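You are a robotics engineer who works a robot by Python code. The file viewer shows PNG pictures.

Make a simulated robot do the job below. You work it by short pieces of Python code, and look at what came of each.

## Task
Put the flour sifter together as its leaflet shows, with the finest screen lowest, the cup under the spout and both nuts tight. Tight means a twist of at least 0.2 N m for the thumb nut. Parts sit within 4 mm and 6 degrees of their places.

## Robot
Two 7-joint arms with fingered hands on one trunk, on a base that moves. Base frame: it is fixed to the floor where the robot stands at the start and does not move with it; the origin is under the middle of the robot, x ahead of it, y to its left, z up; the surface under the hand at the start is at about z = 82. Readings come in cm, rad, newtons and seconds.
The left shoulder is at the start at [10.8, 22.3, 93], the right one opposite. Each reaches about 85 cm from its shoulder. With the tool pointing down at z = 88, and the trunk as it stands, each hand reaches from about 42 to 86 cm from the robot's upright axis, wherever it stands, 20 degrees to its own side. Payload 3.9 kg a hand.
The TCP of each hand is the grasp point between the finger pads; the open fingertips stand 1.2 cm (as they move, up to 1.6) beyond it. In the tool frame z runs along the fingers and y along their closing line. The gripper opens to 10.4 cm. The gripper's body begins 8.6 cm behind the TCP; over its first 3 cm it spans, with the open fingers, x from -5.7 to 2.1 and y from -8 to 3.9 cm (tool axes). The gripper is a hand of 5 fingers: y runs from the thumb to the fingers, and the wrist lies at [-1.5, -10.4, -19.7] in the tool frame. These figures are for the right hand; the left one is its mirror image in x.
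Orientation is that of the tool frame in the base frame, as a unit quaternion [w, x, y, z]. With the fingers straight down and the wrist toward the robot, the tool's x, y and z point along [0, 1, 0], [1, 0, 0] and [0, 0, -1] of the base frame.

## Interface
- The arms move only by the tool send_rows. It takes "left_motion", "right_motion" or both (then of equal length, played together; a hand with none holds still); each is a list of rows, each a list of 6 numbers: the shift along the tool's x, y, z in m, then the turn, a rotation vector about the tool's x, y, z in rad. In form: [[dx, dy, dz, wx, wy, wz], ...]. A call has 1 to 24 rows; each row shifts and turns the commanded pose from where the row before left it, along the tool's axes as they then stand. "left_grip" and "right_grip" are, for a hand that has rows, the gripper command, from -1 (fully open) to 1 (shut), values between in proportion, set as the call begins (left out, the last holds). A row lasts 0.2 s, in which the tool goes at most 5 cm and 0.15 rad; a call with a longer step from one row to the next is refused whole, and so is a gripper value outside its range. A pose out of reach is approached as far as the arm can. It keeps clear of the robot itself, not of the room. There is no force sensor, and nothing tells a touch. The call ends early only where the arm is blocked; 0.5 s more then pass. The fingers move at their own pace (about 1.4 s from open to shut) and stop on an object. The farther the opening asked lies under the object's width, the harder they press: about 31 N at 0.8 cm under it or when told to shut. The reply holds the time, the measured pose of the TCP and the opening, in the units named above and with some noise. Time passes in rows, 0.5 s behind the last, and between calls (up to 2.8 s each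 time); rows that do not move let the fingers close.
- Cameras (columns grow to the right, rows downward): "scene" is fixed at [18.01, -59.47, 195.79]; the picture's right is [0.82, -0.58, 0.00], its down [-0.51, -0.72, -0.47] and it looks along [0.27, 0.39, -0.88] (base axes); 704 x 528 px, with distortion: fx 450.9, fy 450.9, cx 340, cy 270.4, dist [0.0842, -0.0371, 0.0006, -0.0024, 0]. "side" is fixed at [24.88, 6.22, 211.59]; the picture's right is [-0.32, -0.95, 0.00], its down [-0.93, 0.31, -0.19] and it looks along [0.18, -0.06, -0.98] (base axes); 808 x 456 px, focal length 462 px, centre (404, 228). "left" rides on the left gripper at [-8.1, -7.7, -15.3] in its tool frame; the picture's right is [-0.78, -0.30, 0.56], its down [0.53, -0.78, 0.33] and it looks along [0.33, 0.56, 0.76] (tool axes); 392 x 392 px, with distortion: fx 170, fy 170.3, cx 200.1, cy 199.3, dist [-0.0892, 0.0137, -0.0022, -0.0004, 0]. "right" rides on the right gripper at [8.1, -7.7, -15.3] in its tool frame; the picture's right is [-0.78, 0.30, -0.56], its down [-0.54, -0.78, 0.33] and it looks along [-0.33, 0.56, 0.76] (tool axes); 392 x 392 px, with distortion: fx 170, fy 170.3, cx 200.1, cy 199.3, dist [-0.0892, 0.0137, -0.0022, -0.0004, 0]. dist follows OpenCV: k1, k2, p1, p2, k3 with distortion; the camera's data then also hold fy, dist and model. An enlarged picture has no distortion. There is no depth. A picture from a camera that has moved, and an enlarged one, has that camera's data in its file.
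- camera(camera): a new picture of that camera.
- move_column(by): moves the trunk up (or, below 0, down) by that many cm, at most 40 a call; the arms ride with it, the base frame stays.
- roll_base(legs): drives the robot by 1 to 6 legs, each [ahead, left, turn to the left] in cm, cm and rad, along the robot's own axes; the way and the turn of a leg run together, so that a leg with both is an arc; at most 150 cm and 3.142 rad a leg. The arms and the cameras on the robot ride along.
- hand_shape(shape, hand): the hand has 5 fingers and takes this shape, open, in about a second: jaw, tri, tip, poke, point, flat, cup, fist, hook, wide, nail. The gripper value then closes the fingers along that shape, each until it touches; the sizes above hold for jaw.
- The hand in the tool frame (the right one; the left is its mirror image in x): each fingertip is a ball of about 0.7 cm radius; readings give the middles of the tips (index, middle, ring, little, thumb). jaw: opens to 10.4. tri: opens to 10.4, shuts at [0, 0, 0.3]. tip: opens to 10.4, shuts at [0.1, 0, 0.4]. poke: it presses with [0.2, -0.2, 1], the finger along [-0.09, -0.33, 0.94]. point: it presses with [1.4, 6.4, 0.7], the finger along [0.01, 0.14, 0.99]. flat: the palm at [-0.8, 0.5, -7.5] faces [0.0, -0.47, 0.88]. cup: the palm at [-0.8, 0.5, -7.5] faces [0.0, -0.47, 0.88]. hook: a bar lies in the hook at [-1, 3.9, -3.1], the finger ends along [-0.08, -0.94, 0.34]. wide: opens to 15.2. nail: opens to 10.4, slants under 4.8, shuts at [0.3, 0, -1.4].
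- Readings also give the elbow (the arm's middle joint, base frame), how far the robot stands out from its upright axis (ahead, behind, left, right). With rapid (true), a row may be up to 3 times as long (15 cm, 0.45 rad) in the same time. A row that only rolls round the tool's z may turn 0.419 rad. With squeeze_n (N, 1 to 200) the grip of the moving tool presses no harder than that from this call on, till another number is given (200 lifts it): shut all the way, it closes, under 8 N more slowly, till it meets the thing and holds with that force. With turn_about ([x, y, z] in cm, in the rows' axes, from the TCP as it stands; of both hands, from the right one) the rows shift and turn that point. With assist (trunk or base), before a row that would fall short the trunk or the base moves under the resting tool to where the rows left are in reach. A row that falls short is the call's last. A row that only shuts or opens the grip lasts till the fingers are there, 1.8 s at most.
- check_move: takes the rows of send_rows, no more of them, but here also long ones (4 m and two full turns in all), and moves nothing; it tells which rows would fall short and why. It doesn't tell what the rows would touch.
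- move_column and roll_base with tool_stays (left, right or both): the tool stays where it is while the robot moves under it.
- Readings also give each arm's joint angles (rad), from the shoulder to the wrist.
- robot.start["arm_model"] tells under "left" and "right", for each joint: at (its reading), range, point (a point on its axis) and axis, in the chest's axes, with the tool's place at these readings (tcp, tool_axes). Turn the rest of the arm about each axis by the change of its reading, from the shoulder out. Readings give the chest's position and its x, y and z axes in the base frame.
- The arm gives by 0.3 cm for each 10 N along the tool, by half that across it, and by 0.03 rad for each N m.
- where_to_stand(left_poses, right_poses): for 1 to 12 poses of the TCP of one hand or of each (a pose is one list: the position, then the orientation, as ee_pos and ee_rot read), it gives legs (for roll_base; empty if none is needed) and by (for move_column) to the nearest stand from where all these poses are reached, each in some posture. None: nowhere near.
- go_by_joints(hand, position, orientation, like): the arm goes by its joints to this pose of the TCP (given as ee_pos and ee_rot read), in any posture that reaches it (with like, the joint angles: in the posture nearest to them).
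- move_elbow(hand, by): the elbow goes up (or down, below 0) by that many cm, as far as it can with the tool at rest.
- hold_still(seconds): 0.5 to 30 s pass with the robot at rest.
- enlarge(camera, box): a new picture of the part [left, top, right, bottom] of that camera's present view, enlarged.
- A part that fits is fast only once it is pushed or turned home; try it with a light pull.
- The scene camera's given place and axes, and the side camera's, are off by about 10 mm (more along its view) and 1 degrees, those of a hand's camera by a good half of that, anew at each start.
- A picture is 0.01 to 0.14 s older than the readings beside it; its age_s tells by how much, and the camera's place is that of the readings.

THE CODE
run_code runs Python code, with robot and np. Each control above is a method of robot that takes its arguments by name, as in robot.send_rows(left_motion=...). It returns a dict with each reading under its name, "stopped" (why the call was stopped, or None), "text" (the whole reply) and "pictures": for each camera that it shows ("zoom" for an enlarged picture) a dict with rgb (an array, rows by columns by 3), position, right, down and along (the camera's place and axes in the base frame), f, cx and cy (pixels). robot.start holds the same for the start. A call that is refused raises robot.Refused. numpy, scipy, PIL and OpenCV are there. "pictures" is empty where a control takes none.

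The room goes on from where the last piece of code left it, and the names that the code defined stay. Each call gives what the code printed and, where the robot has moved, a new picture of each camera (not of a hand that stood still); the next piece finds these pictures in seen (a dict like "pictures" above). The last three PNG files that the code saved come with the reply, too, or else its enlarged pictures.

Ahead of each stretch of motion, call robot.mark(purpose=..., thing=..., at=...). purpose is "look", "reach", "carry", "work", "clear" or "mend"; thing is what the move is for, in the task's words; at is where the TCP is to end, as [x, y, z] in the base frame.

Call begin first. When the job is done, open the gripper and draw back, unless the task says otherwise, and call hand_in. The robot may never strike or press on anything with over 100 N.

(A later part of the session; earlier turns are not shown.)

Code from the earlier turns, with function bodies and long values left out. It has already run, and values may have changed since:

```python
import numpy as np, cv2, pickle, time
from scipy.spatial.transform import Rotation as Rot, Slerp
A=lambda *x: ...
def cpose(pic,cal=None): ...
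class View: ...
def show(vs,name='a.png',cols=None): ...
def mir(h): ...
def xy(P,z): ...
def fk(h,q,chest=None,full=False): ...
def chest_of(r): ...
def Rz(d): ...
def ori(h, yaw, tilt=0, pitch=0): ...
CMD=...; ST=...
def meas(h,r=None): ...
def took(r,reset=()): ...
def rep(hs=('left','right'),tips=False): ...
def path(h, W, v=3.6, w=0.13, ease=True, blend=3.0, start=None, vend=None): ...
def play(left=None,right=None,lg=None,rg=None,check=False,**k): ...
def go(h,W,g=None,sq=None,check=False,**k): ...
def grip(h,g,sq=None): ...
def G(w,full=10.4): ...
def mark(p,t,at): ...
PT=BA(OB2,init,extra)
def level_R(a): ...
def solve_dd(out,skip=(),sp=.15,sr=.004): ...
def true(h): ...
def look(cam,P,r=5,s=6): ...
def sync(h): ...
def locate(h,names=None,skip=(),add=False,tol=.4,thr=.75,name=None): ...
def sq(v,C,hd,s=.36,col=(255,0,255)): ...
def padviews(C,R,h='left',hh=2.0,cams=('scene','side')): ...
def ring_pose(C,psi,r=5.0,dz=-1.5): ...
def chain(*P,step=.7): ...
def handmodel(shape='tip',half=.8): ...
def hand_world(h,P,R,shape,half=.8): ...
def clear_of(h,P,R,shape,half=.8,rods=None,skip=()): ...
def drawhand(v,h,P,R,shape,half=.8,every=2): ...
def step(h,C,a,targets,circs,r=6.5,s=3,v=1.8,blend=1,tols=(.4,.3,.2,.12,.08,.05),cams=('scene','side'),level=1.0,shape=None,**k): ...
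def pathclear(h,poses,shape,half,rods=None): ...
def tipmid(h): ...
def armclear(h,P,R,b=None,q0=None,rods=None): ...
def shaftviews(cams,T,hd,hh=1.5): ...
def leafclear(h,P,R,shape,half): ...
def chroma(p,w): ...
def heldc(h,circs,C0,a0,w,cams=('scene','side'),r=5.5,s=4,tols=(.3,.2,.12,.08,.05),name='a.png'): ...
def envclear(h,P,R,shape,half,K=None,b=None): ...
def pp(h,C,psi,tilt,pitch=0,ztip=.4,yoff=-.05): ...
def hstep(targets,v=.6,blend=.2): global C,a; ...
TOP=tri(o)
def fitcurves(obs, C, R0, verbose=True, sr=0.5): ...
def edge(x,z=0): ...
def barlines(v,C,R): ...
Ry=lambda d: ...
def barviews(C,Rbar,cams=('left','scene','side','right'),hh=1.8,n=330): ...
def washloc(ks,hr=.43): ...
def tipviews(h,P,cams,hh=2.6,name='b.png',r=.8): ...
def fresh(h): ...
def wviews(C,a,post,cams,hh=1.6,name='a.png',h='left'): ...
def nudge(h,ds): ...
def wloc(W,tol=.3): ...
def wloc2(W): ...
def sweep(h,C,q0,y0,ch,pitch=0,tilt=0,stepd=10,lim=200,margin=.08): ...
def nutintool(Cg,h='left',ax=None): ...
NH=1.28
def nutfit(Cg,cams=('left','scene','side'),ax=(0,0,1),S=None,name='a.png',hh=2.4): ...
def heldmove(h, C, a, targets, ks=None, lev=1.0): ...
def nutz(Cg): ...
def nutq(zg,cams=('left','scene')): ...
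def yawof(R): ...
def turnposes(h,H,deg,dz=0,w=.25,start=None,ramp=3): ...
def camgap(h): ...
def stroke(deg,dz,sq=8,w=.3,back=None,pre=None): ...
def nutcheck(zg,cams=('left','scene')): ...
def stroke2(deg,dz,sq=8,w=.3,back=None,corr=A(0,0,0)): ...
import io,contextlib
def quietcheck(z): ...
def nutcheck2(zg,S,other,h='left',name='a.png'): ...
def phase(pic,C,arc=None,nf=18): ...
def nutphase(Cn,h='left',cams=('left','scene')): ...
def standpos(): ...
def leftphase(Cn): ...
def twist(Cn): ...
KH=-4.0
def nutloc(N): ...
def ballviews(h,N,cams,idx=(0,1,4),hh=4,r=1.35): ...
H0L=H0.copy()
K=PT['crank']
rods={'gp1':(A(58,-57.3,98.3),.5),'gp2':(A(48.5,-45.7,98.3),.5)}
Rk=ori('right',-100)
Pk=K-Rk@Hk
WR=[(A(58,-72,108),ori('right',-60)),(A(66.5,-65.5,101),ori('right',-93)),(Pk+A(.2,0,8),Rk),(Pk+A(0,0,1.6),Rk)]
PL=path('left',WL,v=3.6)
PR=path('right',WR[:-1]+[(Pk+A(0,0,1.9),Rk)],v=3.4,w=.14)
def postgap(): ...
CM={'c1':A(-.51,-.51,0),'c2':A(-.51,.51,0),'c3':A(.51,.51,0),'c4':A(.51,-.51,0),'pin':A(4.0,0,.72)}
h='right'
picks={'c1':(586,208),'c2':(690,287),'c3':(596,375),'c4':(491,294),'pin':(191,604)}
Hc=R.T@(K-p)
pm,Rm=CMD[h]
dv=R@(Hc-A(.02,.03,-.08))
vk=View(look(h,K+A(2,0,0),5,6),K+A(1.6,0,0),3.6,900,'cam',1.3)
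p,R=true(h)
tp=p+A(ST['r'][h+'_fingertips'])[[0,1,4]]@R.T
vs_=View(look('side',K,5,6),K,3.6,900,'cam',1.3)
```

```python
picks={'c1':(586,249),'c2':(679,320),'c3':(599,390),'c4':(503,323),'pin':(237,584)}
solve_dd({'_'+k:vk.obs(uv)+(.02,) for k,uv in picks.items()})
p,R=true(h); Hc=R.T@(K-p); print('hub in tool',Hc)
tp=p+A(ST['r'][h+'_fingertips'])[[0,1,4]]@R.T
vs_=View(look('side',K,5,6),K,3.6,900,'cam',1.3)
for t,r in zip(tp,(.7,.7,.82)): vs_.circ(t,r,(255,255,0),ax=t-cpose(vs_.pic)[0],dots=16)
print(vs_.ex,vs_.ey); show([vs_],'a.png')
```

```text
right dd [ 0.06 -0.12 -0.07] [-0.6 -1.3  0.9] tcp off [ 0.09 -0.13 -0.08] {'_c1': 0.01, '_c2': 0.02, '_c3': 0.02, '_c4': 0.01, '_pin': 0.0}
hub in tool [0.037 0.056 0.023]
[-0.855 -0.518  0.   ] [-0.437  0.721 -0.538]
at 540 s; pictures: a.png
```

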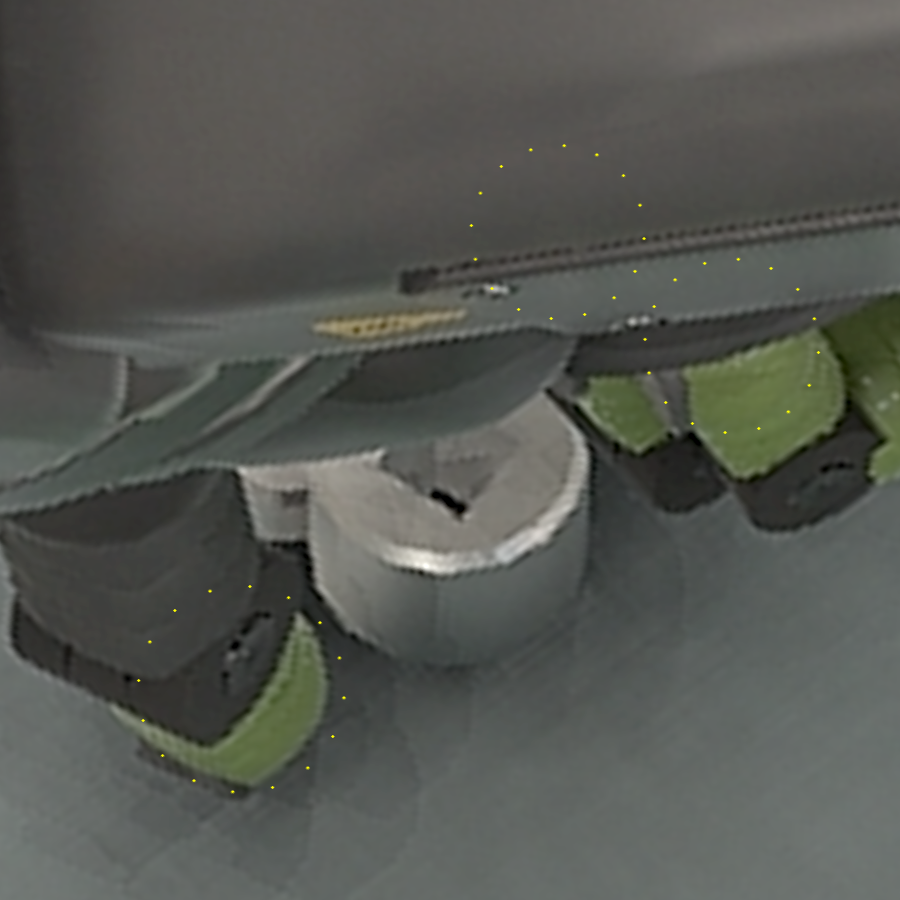

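```python
h='right'
grip(h,1,9); rep([h],True)
p,R=CMD[h]
mark('carry','crank',TOP+A(0,0,-1))
play(right=[(p+A(0,0,z),R) for z in (.4,1.2,2.2)]); rep([h],True); fresh(h)
p,R=meas(h); Kg=p+R@A(.04,.05,.02)
vk=View(look(h,Kg+A(2,0,0),5,6),Kg+A(1.6,0,0),3.6,900,'cam',1.3)
for k in CM: vk.mark(Kg+Rz(KH)@CM[k]); print(k,vk.uv(Kg+Rz(KH)@CM[k]))
show([vk,View(look('side',Kg,5,6),Kg,3.6,900,'cam',1.3)],'a.png')
```

```text
right [ 66.75 -63.37  83.53] err [-0.02  0.27  0.03] [-2.   0.2 -1.7] w 1.81 q [ 1.64  0.31 -1.92  1.24 -1.96  1.66 -0.86] elbow [ 41. -64. 113.]
  tips [[0.84, 1.58, 0.37], [-0.89, 1.41, 0.38], [-2.47, -0.63, -6.0], [-3.58, -0.87, -6.57], [-0.04, -1.45, 0.22]]
t 542.0 base [21.81, -21.48, -0.442] chest [21.25, -21.48, 113.96]
right [ 66.57 -63.48  85.65] err [-0.2   0.16 -0.05] [-2.   0.2 -1.7] w 1.8 q [ 1.67  0.33 -1.9   1.27 -1.94  1.69 -0.87] elbow [ 40. -65. 114.]
  tips [[0.87, 1.56, 0.42], [-0.89, 1.41, 0.38], [-2.56, -0.4, -6.6], [-3.66, -0.69, -7.09], [-0.02, -1.54, 0.16]]
t 543.1 base [21.81, -21.48, -0.442] chest [21.24, -21.48, 113.96]
fresh right [ 66.45 -63.51  85.58] moved [-0.12 -0.03 -0.07]
c1 [562.618 253.98 ]
c2 [655.944 319.34 ]
c3 [576.069 394.529]
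c4 [482.306 326.402]
pin [219.759 590.633]
at 543 s; pictures: scene, right, side, a.png
```

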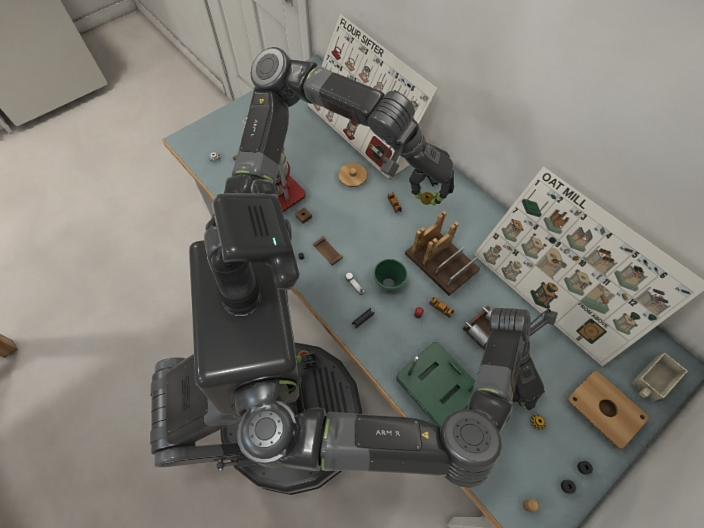

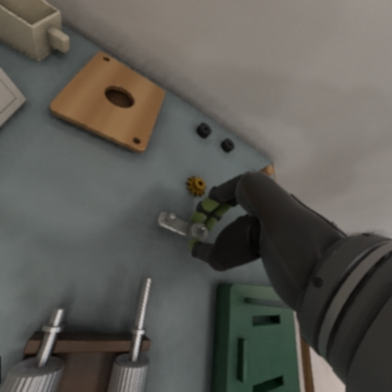

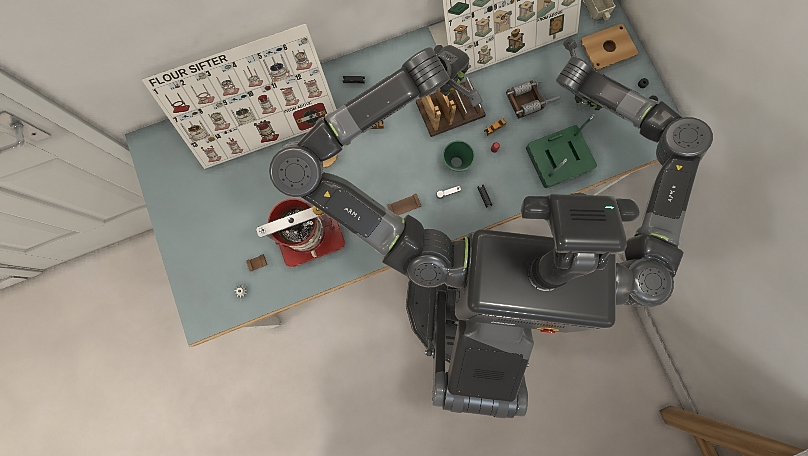

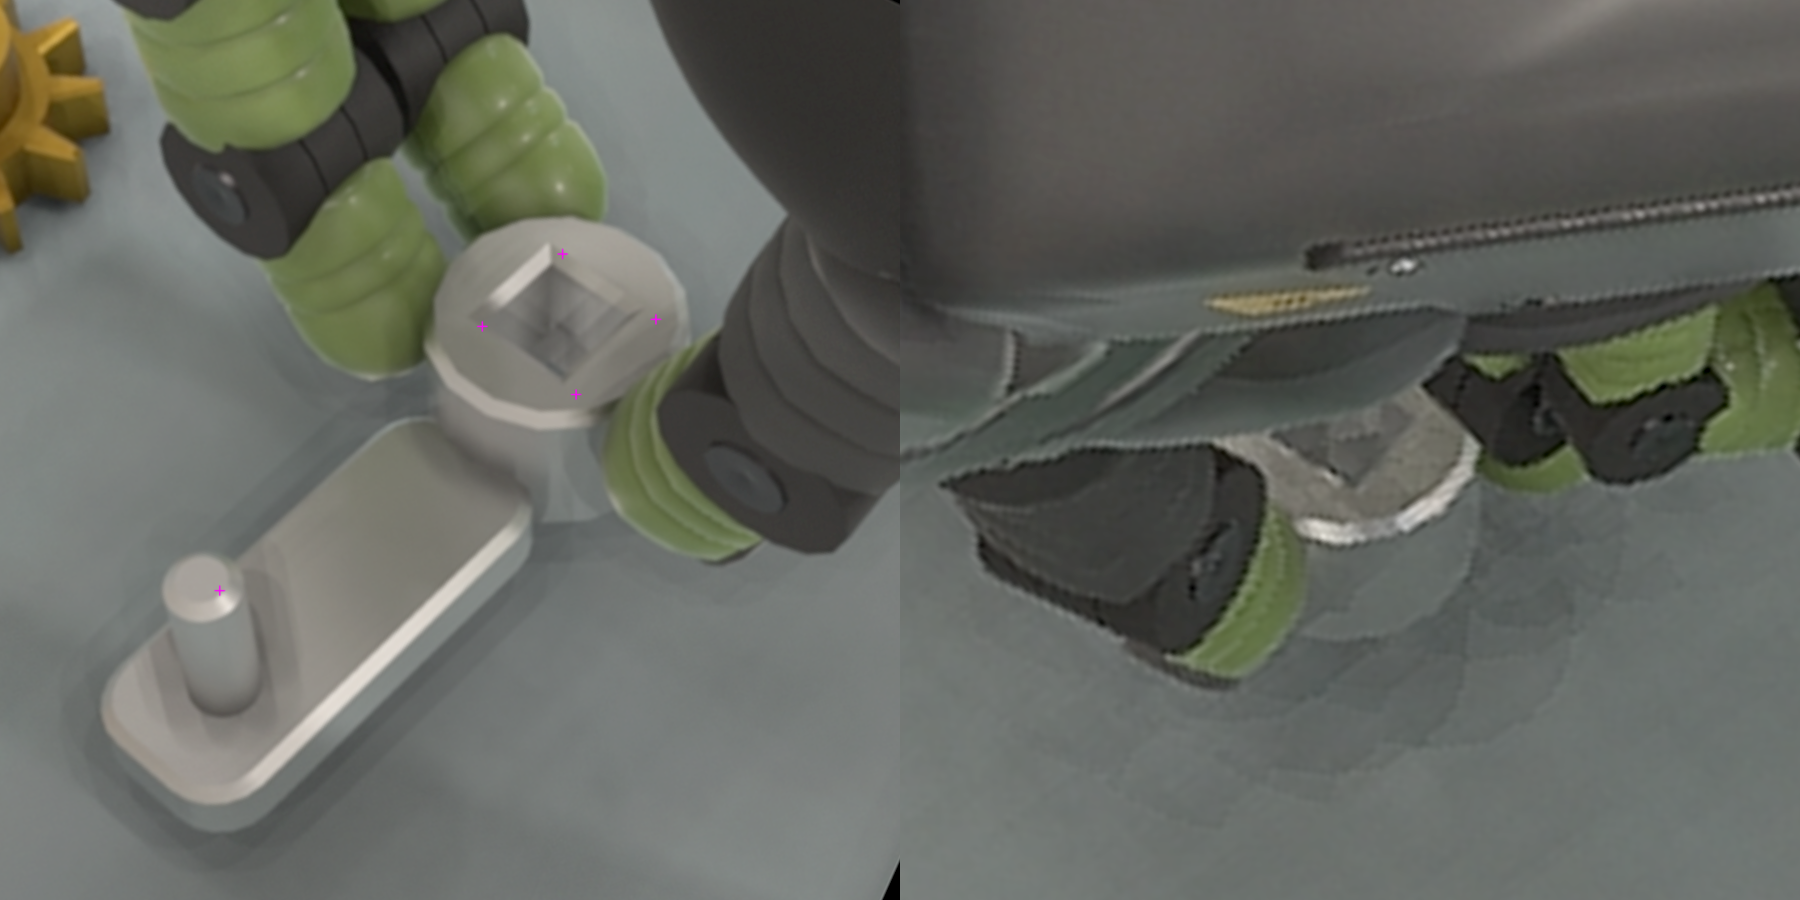

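```python
h='right'
p,R=CMD[h]
WR=[(p+A(.3,0,10),R),(A(64,-63,105),ori(h,-85)),(A(49.4,-56.7,110),ori(h,-27))]
print(go(h,WR,check=True,v=3.4)[:60])
go(h,WR,v=3.4,w=.14); rep([h],True)
mark('carry','second thumb nut',PT['postL']+A(0,0,.2))
took(robot.roll_base(legs=[[-20.0,30.1,np.radians(25.3)]]),('left','right')); rep(tips=True)
```

```text
every row is in reach
right fingertips at the last pose, as 
right [ 49.22 -56.61 110.02] err [-0.18  0.09  0.02] [-5.5  1.3 -5.7] w 1.8 q [ 2.28  1.01 -1.68  2.26 -1.65  1.51 -1.85] elbow [ 18. -74. 125.]
  tips [[0.87, 1.56, 0.42], [-0.89, 1.41, 0.38], [-2.56, -0.4, -6.6], [-3.66, -0.69, -7.09], [-0.02, -1.54, 0.16]]
t 547.0 base [21.81, -21.48, -0.442] chest [20.97, -21.39, 114.0]
left [ 52.98  33.44 112.33] err [0. 0. 0.] [0. 0. 0.] w 1.85 q [ 2.42  1.06 -1.91  2.    1.75 -1.17  0.52] elbow [ 24.  62. 126.]
  tips [[-0.79, 1.42, 0.45], [0.86, 1.54, 0.4], [2.47, -0.43, -6.61], [3.73, -0.55, -7.01], [0.14, -1.99, 0.36]]
right [ 48.45  -8.16 109.93] err [0. 0. 0.] [0. 0. 0.] w 1.82 q [ 2.28  1.01 -1.68  2.26 -1.66  1.51 -1.85] elbow [ 28. -37. 125.]
  tips [[0.97, 1.53, 0.31], [-0.92, 1.46, 0.29], [-2.56, -0.4, -6.6], [-3.66, -0.69, -7.09], [-0.02, -1.54, 0.16]]
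t 549.8 base [8.79, 11.26, 0.006] chest [7.88, 11.51, 114.16]
at 550 s; pictures: scene, right, left, side
```

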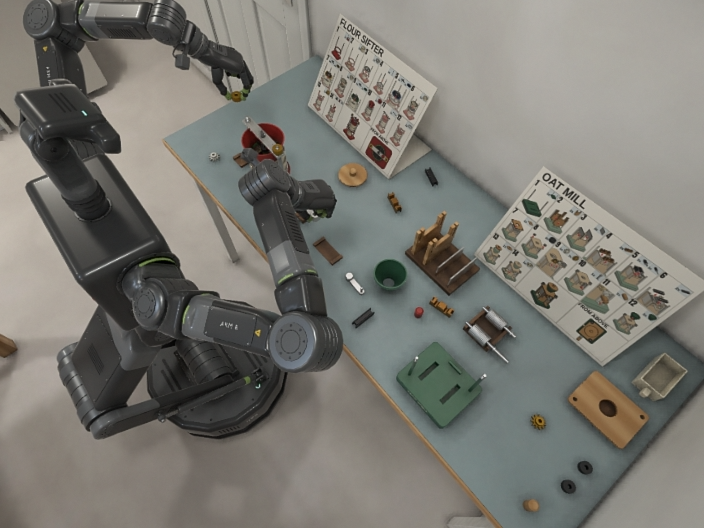

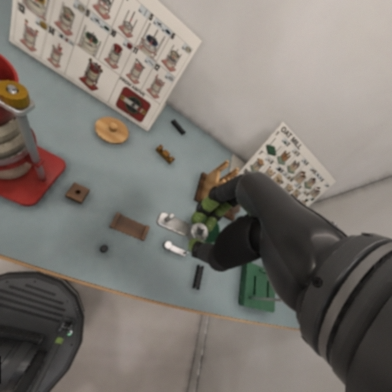

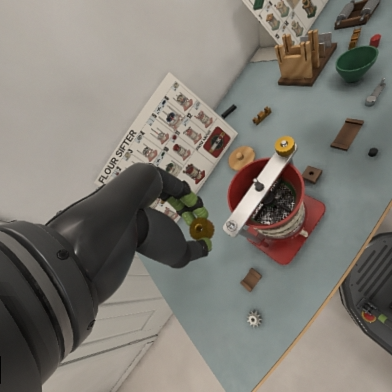

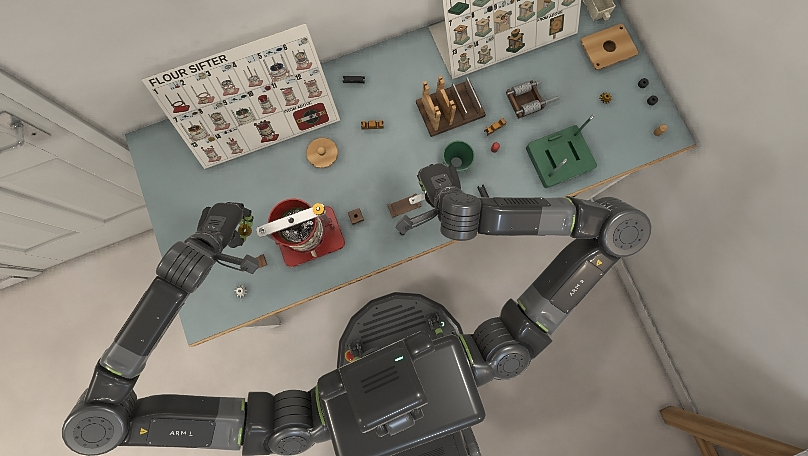

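```python
h='left'; S=PT['postL'].copy(); STATIC=['postL','postR','cap','knob']
print(standpos())
fresh(h); locate(h)
p,R=true(h); C,a,vs=nutfit(p+R@H0L,S=S); H0=R.T@(C-p); A0=R.T@a; print(H0,A0)
ch=chest_of(ST['r']); o=sweep(h,xy(S,106),ST['r']['left_joint angles'],-25,ch); print(min(o),max(o))
for y in (125,115,105,95,-75,-85,-95,-105,-115):
    if y in o:
        P,T,pts,axs=fk(h,o[y][0],ch,True); c=P+T@(mir(h)*A(8.1,-7.7,-15.3)); a_,b_=pts[3],pts[5]; t=np.clip((c-a_)@(b_-a_)/((b_-a_)@(b_-a_)),0,1)
        print(y,np.round(o[y][0],2),np.round(o[y][1]),'cam gap',np.linalg.norm(c-a_-t*(b_-a_)).round(1))
show(vs+[View(look('left',S,3,6),S-A(0,0,1.2),2,600,'cam',1.4)],'a.png',2)
```

```text
[('postL', 'scene', [-0.07, -0.12], np.float64(0.4), 0.71), ('postL', 'side', [-0.06, -0.04], np.float64(0.39), 0.68), ('postR', 'scene', [0.01, 0.02], np.float64(0.3), 0.94), ('postR', 'side', [0.01, -0.01], np.float64(0.3), 1.0)]
fresh left [ 52.92  33.37 112.1 ] moved [-0.06 -0.07 -0.23]
left dd [ 0.   -0.05  0.03] [-1.  -0.3 -0.4] tcp off [ 0.01 -0.07  0.03] {'postR': 0.0}
nut [ 52.789  33.372 112.27 ] [1.45 0.14] [0.44, 0.37, 0.14, 0.9, 0.73, 0.42, 0.5, 0.66, 0.33]
bottom - stud [-0.598  2.002  4.631]
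[ 0.011 -0.153 -0.148] [ 0.011  0.026 -1.   ]
-195 125
125 [ 2.4   0.24 -2.39  1.46  2.29 -1.85  2.92] [ 36.  40. 135.] cam gap 10.9
115 [ 2.32  0.33 -2.2   1.53  2.1  -1.93  2.89] [ 36.  43. 133.] cam gap 10.9
105 [ 2.31  0.37 -2.14  1.61  1.99 -1.92  2.78] [ 36.  44. 133.] cam gap 10.9
95 [ 2.33  0.4  -2.13  1.69  1.91 -1.89  2.66] [ 36.  45. 133.] cam gap 10.9
-75 [ 2.1   1.   -1.81  1.76  2.21 -1.15 -0.64] [ 29.  60. 122.] cam gap 10.1
-85 [ 2.06  0.96 -1.77  1.68  2.29 -1.24 -0.83] [ 30.  60. 122.] cam gap 9.2
-95 [ 2.02  0.92 -1.75  1.6   2.35 -1.34 -1.01] [ 31.  59. 122.] cam gap 7.9
-105 [ 1.99  0.87 -1.72  1.53  2.39 -1.45 -1.18] [ 33.  58. 122.] cam gap 6.5
-115 [ 1.97  0.81 -1.71  1.45  2.42 -1.56 -1.33] [ 34.  56. 122.] cam gap 5.0
at 550 s; pictures: a.png
```

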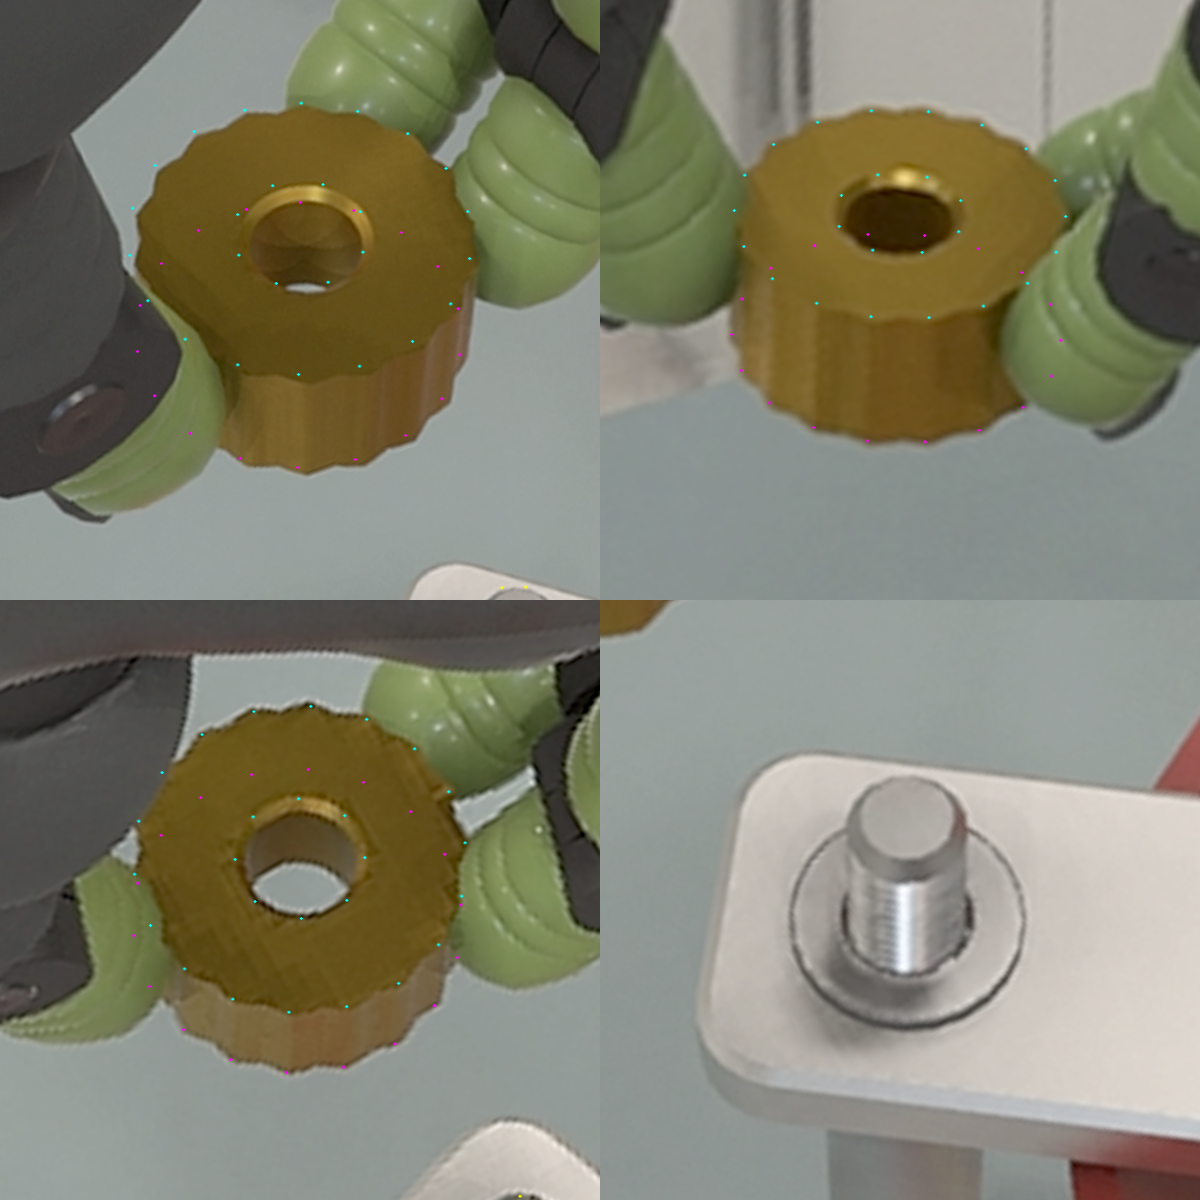

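```python
h='left'
H0=A(-.03,-.1,-.08); T=sync(h); p,R=true(h)
Rg=ori(h,110); Pg=S+A(0,0,NH+.35)-Rg@H0
pm,Rm=CMD[h]; Pg_,Rg_=T(Pg,Rg)
n=13; sp=np.minimum(1,np.minimum((np.arange(n)+1)/3,(n-np.arange(n))/3.5)); uu=np.cumsum(sp)/sp.sum()
sl=Slerp([0,1],Rot.from_matrix([Rm,Rg_]))
W=[(A(*(pm+(Pg_-pm)*min(1,k*1.3))[:2],pm[2]+(Pg_[2]-pm[2])*k),sl(k).as_matrix()) for k in uu]
try:
    print(play(left=W,check=True)); play(left=W)
except robot.Refused as e:
    print('refused',e); go(h,[(Pg_+A(0,0,1.5),Rg_),(Pg_,Rg_)],w=.145)
rep([h],True); fresh(h); locate(h)
p,R=true(h); C,a,vs=nutfit(p+R@H0,cams=('left','scene'),S=S); print(R.T@(C-p))
```

```text
every row is in reach
left fingertips at the last pose, as now bent (base frame): [[53.6, 33.3, 107.6], [52.0, 32.7, 107.6], [51.1, 30.4, 114.6], [50.1, 29.8, 115.0], [53.9, 29.7, 107.7]]
refused row 3 steps farther than a row can; nothing moved
left [ 53.33  31.67 107.86] err [ 0.04  0.15 -0.02] [-0.6 -2.2  0.2] w 1.87 q [ 2.41  0.32 -2.26  1.57  2.11 -1.89  2.78] elbow [ 35.  43. 135.]
  tips [[-0.79, 1.42, 0.45], [0.86, 1.54, 0.4], [2.47, -0.43, -6.61], [3.73, -0.55, -7.01], [0.14, -1.99, 0.36]]
t 554.7 base [8.78, 11.26, 0.006] chest [7.87, 11.44, 114.06]
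fresh left [ 53.51  31.63 107.94] moved [ 0.18 -0.04  0.08]
left dd [-0.09  0.03  0.03] [ 0.2  1.2 -0.7] tcp off [-0.11  0.04  0.04] {'postR': 0.0}
nut [ 53.394  31.573 107.832] [0.34 1.69] [0.21, 0.47, 0.21, 0.81, 0.69, 0.31]
bottom - stud [0.032 0.168 0.193]
[ 0.043 -0.084  0.147]
at 555 s; pictures: scene, left, side, a.png
```

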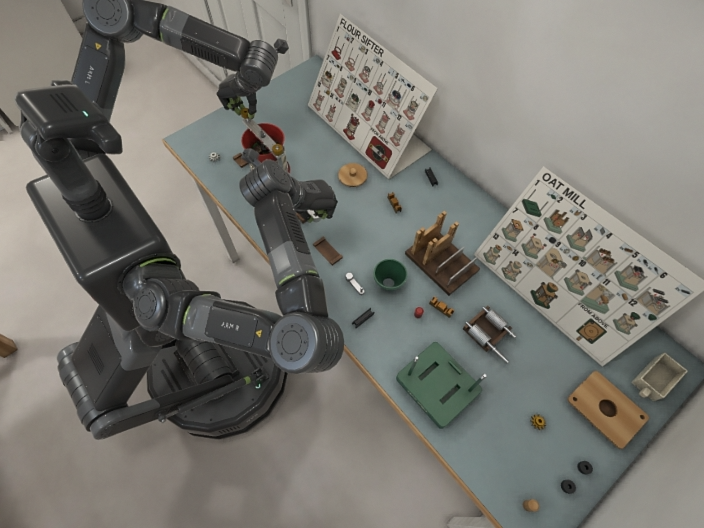

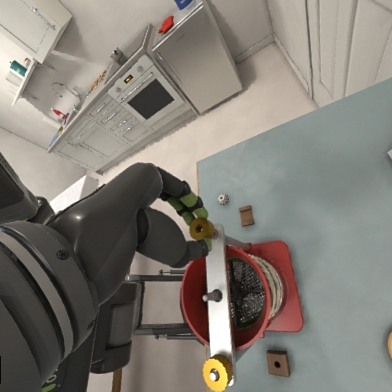

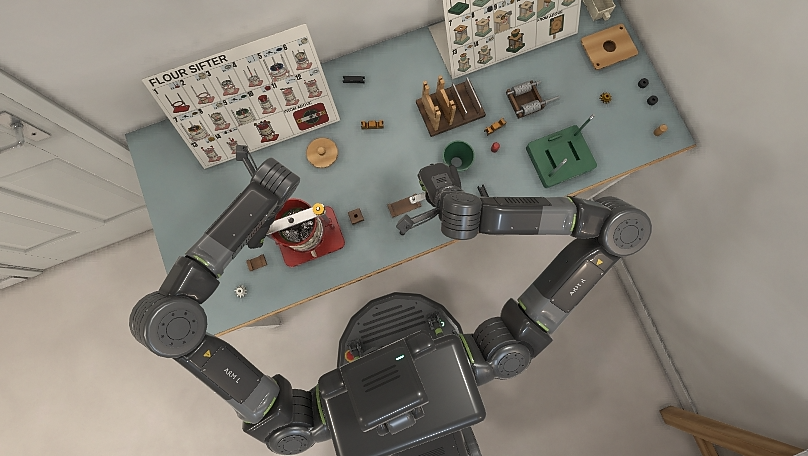

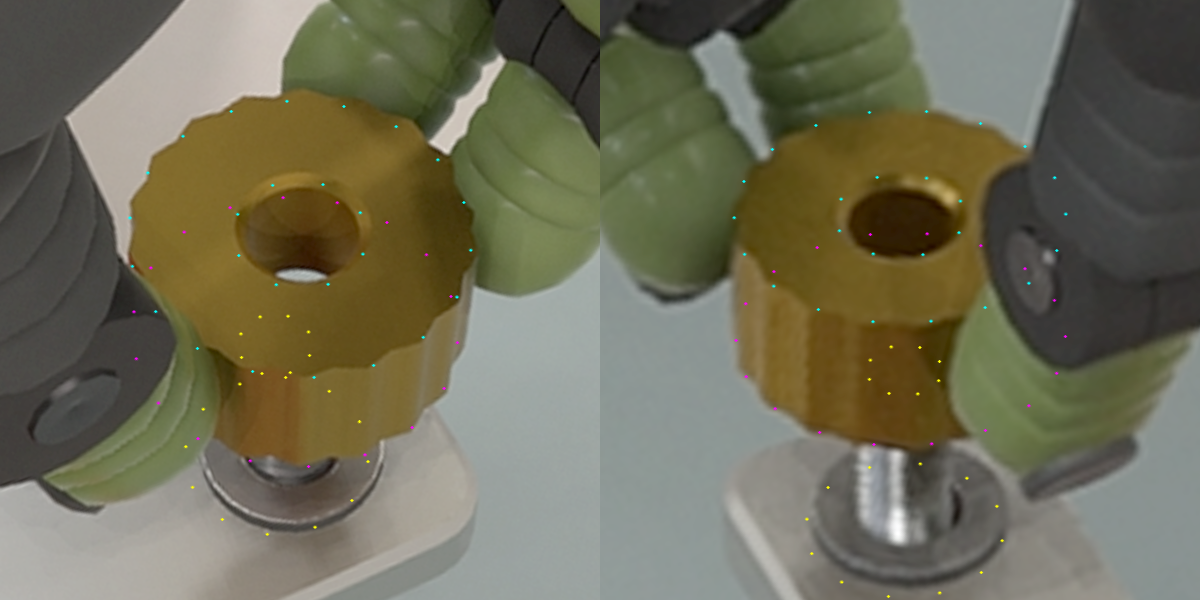

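```python
h='left'
pm,Rm=CMD[h]; Hh=A(-.02,-.08,0)
M=Rot.from_rotvec(.8*Rot.from_matrix(level_R(a)).as_rotvec()).as_matrix(); R2=M@Rm
c0=pm+Rm@Hh+A(-.035,-.1,0)
W=[(c0+A(0,0,-z)-R2@Hh,R2) for z in(.05,.2,.4,.65,.95,1.25,1.45,1.55)]
mark('work','second thumb nut',W[-1][0])
play(left=W); rep([h],True)
C,Hc,R=nutcheck2(106.47,S,'postR')
```

```text
left [ 53.38  31.47 106.45] err [0.13 0.05 0.12] [-3.5  0.1  0.2] w 1.87 q [ 2.39  0.31 -2.27  1.58  2.09 -1.87  2.81] elbow [ 35.  42. 134.]
  tips [[-0.79, 1.42, 0.45], [0.86, 1.54, 0.4], [2.47, -0.43, -6.61], [3.73, -0.55, -7.01], [0.14, -1.99, 0.36]]
t 556.7 base [8.78, 11.26, 0.006] chest [7.84, 11.43, 114.06]
nut z 106.467 (r 1.308 inl 0.55, off 0.02) stud z 106.388 (inl 0.99) | in tool [ 0.01 -0.11 -0.08] by size [ 0.03 -0.09 -0.03] ['_n']
at 557 s; pictures: scene, left, side, a.png
```

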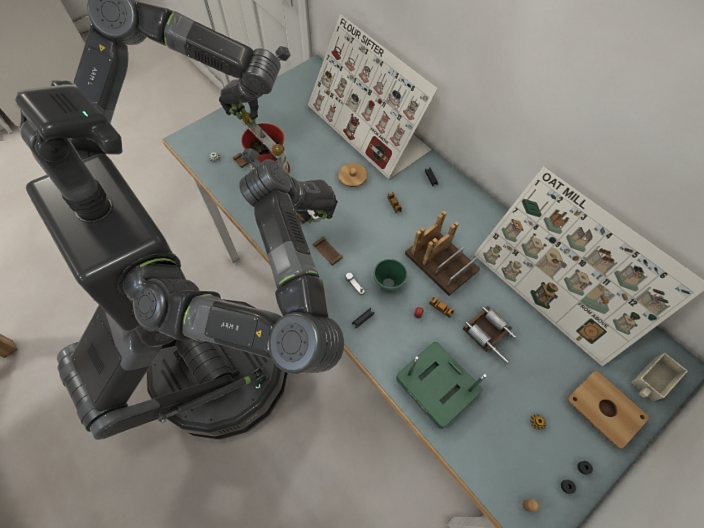

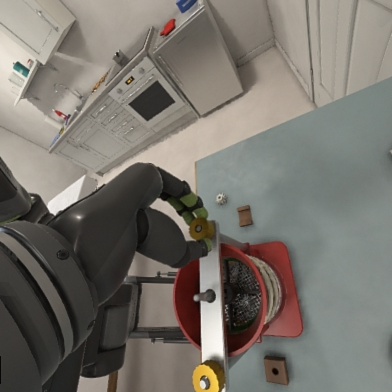

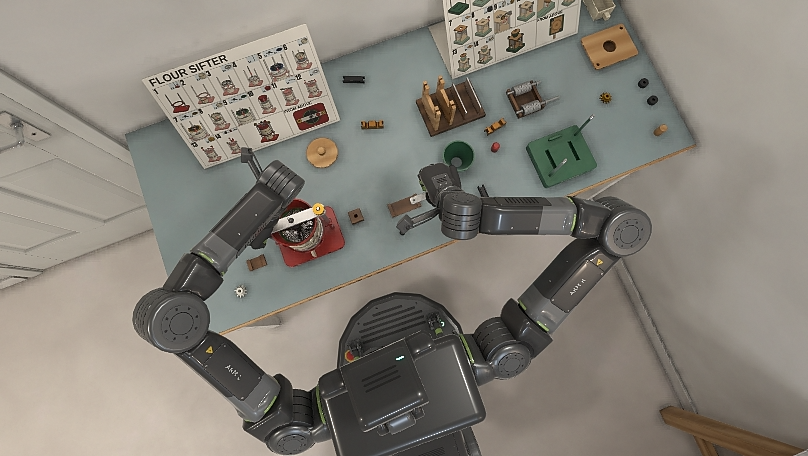

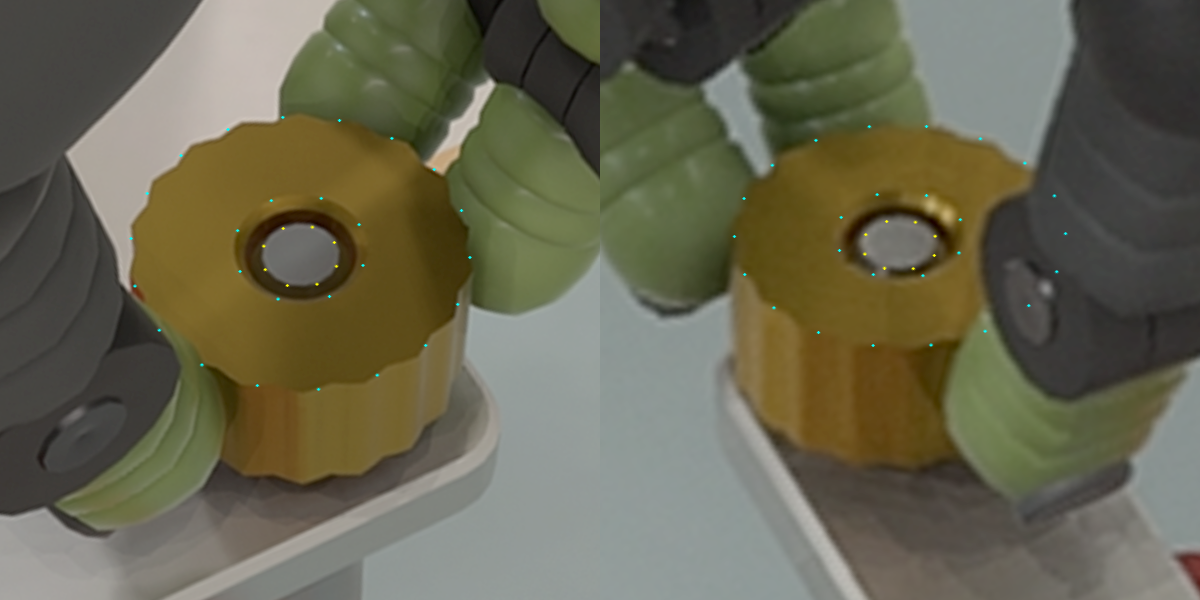

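```python
h='left'; Hn=A(0,-.07,0)
p,Rm=CMD[h]; p=p+A(0,0,-.08)
play(left=[(p,Rm)]+turnposes(h,Hn,-200,-.07,.28,start=(p,Rm))); rep([h],True); print('gap',camgap(h))
Hn=A(-.03,0,0)
W=turnposes(h,Hn,200,.06,.38); play(left=[CMD[h]]+W,lg=G(3.3)); rep([h],True)
C,Hc,R=nutcheck2(106.4,S,'postR')
```

```text
left [ 53.51  31.45 106.34] err [0.24 0.17 0.16] [-4.5 -4.7 -0.3] w 1.89 q [ 2.1   0.95 -1.83  1.65  2.38 -1.26 -0.96] elbow [ 30.  60. 123.]
  tips [[-0.8, 1.61, 0.46], [0.89, 1.54, 0.37], [2.47, -0.43, -6.61], [3.73, -0.55, -7.01], [0.03, -1.93, 0.25]]
t 560.2 base [8.78, 11.26, 0.006] chest [8.03, 11.33, 113.87]
gap 8.6
left [ 53.37  31.3  106.38] err [0.15 0.03 0.14] [2.4 1.2 2.6] w 3.22 q [ 2.38  0.3  -2.26  1.58  2.09 -1.87  2.82] elbow [ 36.  42. 134.]
  tips [[-0.94, 2.45, 0.4], [0.94, 2.4, 0.43], [2.46, -0.75, -5.49], [3.6, -0.84, -6.17], [0.0, -2.42, 0.26]]
t 564.2 base [8.78, 11.26, 0.006] chest [8.05, 11.36, 114.18]
nut z 106.398 (r 1.316 inl 0.78, off 0.03) stud z 106.374 (inl 0.96) | in tool [-0.03  0.05 -0.19] by size [-0.07  0.02 -0.25] ['postR', '_n']
at 564 s; pictures: scene, left, side, a.png
```

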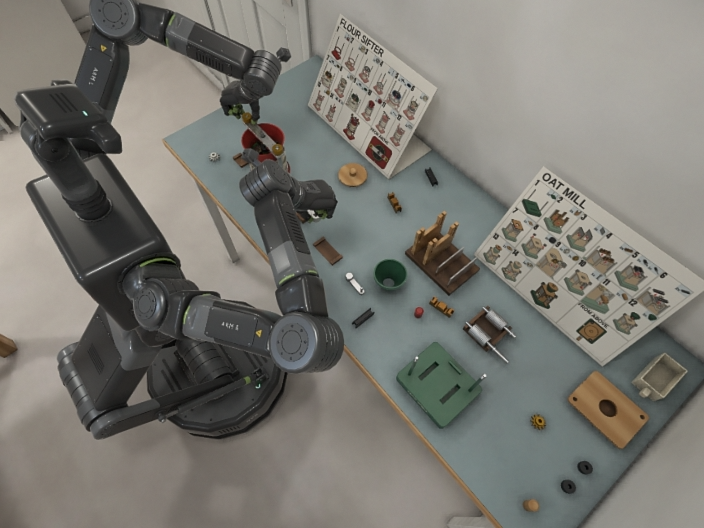

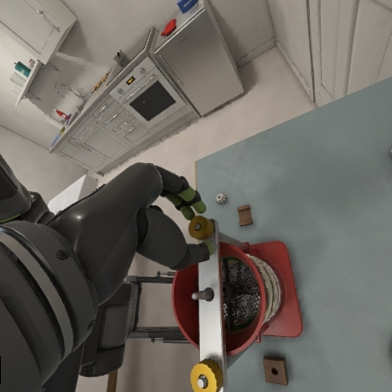

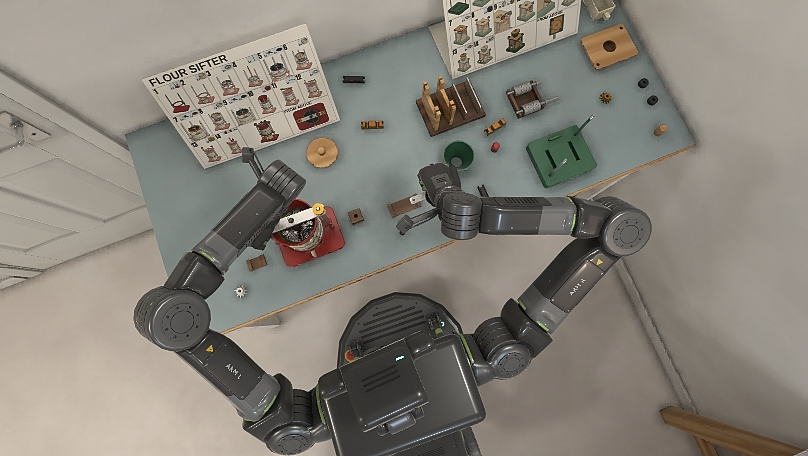

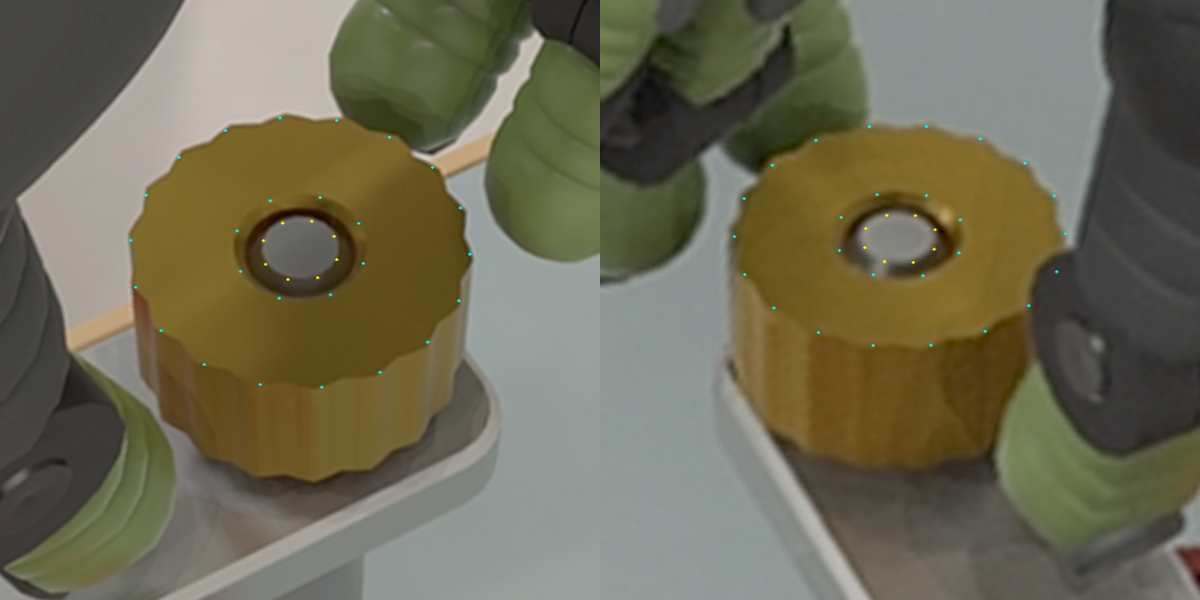

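```python
h='left'; z=C[2]
for i in range(4):
    zn=z-.069; tcp=max(zn-.1,105.97)           # where the TCP should stand for the next grip
    corr=R@A(Hc[0]+.03,Hc[1]-0,0)*.7; corr[2]=np.clip(tcp-(z+Hc[2]),-.12,.12)+.04
    stroke2(202,-.04,back=202,corr=corr)
    C,Hc,R=nutcheck2(zn,S,'postR'); dz=z-C[2]; z=C[2]; print('#### drop',round(dz,3),'right w',ST['r']['right_width'])
    if dz<.04 or dz>.1 or np.abs(Hc[:2]).max()>.2 or not -.3<Hc[2]<.08: break
```

```text
end: err [0.16 0.17 0.04] rot [-4.7 -1.   0.6] tips [[-0.91, 1.63, 0.58], [0.8, 1.65, 0.33], [0.0, -1.78, 0.33]] gap 8.3
nut z 106.329 (r 1.316 inl 0.77, off 0.03) stud z 106.375 (inl 0.95) | in tool [-0.07 -0.06 -0.03] by size [-0.14 -0.12 -0.15] ['postR', '_n']
#### drop 0.069 right w 1.67
end: err [0.17 0.24 0.05] rot [-2.7 -3.  -1.4] tips [[-0.82, 1.58, 0.4], [0.93, 1.53, 0.36], [-0.05, -1.79, 0.36]] gap 8.3
nut z 106.262 (r 1.315 inl 0.74, off 0.03) stud z 106.374 (inl 0.94) | in tool [-0.01 -0.06  0.  ] by size [-0.05 -0.1  -0.07] ['postR', '_n']
#### drop 0.068 right w 1.68
end: err [0.   0.2  0.14] rot [-2.9 -9.1 -7.4] tips [[-0.89, 1.55, 0.36], [0.91, 1.71, 0.41], [0.01, -1.78, 0.27]] gap 8.3
nut z 106.191 (r 1.316 inl 0.74, off 0.03) stud z 106.372 (inl 0.95) | in tool [0.04 0.07 0.03] by size [ 0.    0.03 -0.05] ['postR', '_n']
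#### drop 0.071 right w 1.72
end: err [0.08 0.2  0.14] rot [ 7.1 -9.3 -7.4] tips [[-0.88, 1.53, 0.37], [0.91, 1.57, 0.31], [-0.15, -1.89, 0.19]] gap 8.3
nut z 106.124 (r 1.316 inl 0.78, off 0.03) stud z 106.378 (inl 0.92) | in tool [-0.07 -0.02 -0.07] by size [-0.12 -0.07 -0.16] ['postR', '_n']
#### drop 0.067 right w 1.72
at 596 s; pictures: scene, side, a.png
```

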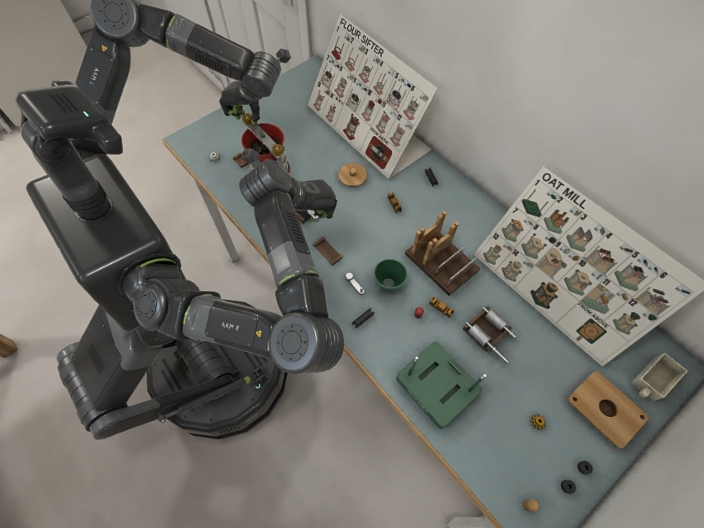

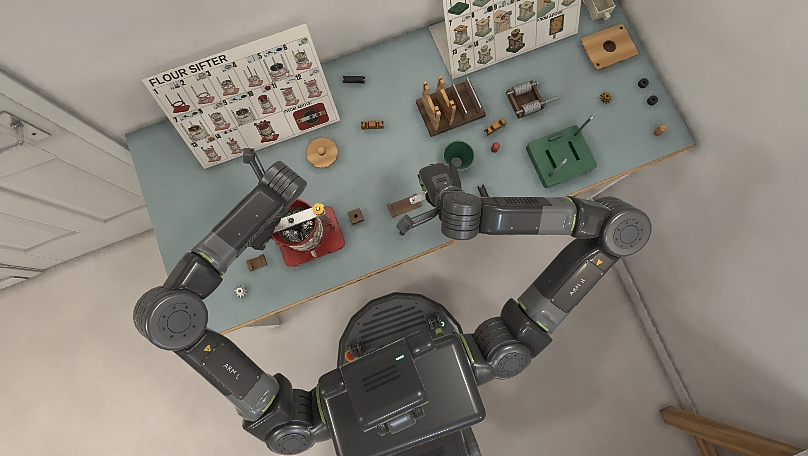

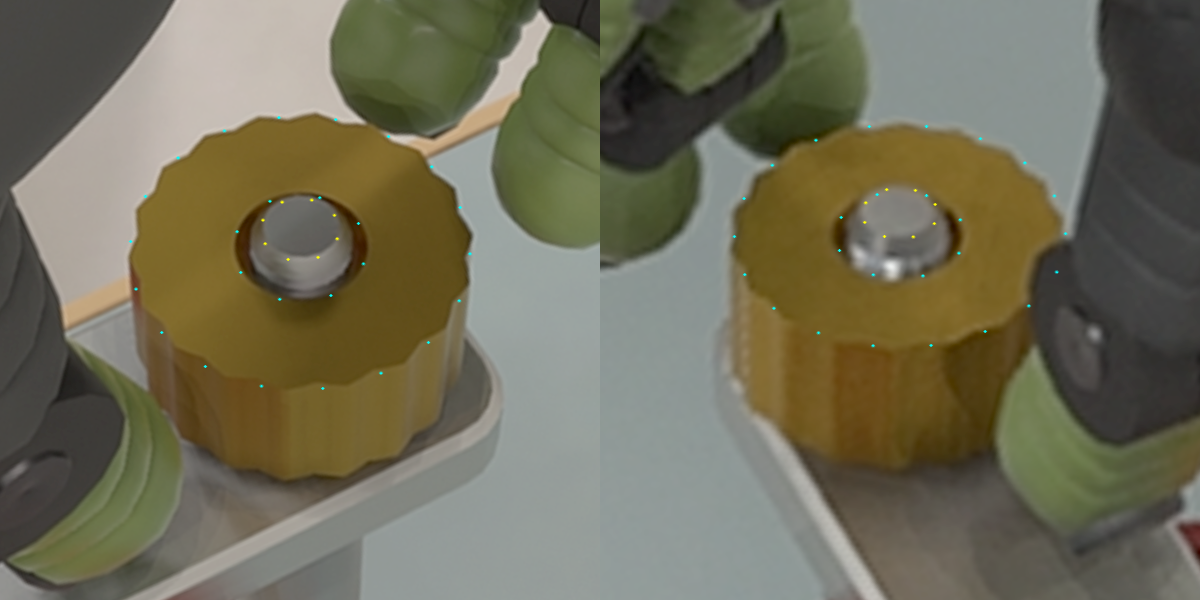

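```python
def crankview(name='b.png'):
    p,R=meas('right'); Kg=p+R@A(.1,.1,0); Rk=R@ori('right',-100).T@Rz(KH)
    pic=look('right',Kg+Rk@A(2,0,0),5,6); pic.pop('dd',None)
    with contextlib.redirect_stdout(io.StringIO()): fresh('right')
    p,R=meas('right'); Kg=p+R@A(.1,.1,0)
    v=View(pic,Kg+Rk@A(1.6,0,0),3.6,800,'cam',1.3)
    for k in CM: v.mark(Kg+Rk@CM[k])
    show([v],name); print(A(ST['r']['right_fingertips'])[[0,1,4]].tolist()); return v
vk=crankview()
h='left'
zn=z-.069; tcp=max(zn-.12,105.95)
corr=R@A(Hc[0]+.03,Hc[1]-0,0)*.7; corr[2]=np.clip(tcp-(z+Hc[2]),-.12,.12)+.04
stroke2(202,-.04,back=202,corr=corr)
C,Hc,R=nutcheck2(zn,S,'postR'); dz=z-C[2]; z=C[2]; print('#### drop',round(dz,3))
```

```text
[[0.89, 1.52, 0.36], [-0.82, 1.41, 0.29], [-0.02, -1.48, 0.4]]
end: err [-0.    0.19  0.25] rot [ 5.2 -5.3 -9.5] tips [[-0.97, 1.68, 0.42], [0.85, 1.74, 0.36], [-0.13, -1.83, 0.32]] gap 8.3
nut z 106.049 (r 1.316 inl 0.72, off 0.03) stud z 106.378 (inl 0.93) | in tool [ 0.04 -0.1  -0.01] by size [ 0.05 -0.09  0.01] ['_n']
#### drop 0.075
at 604 s; pictures: scene, side, b.png, a.png
```

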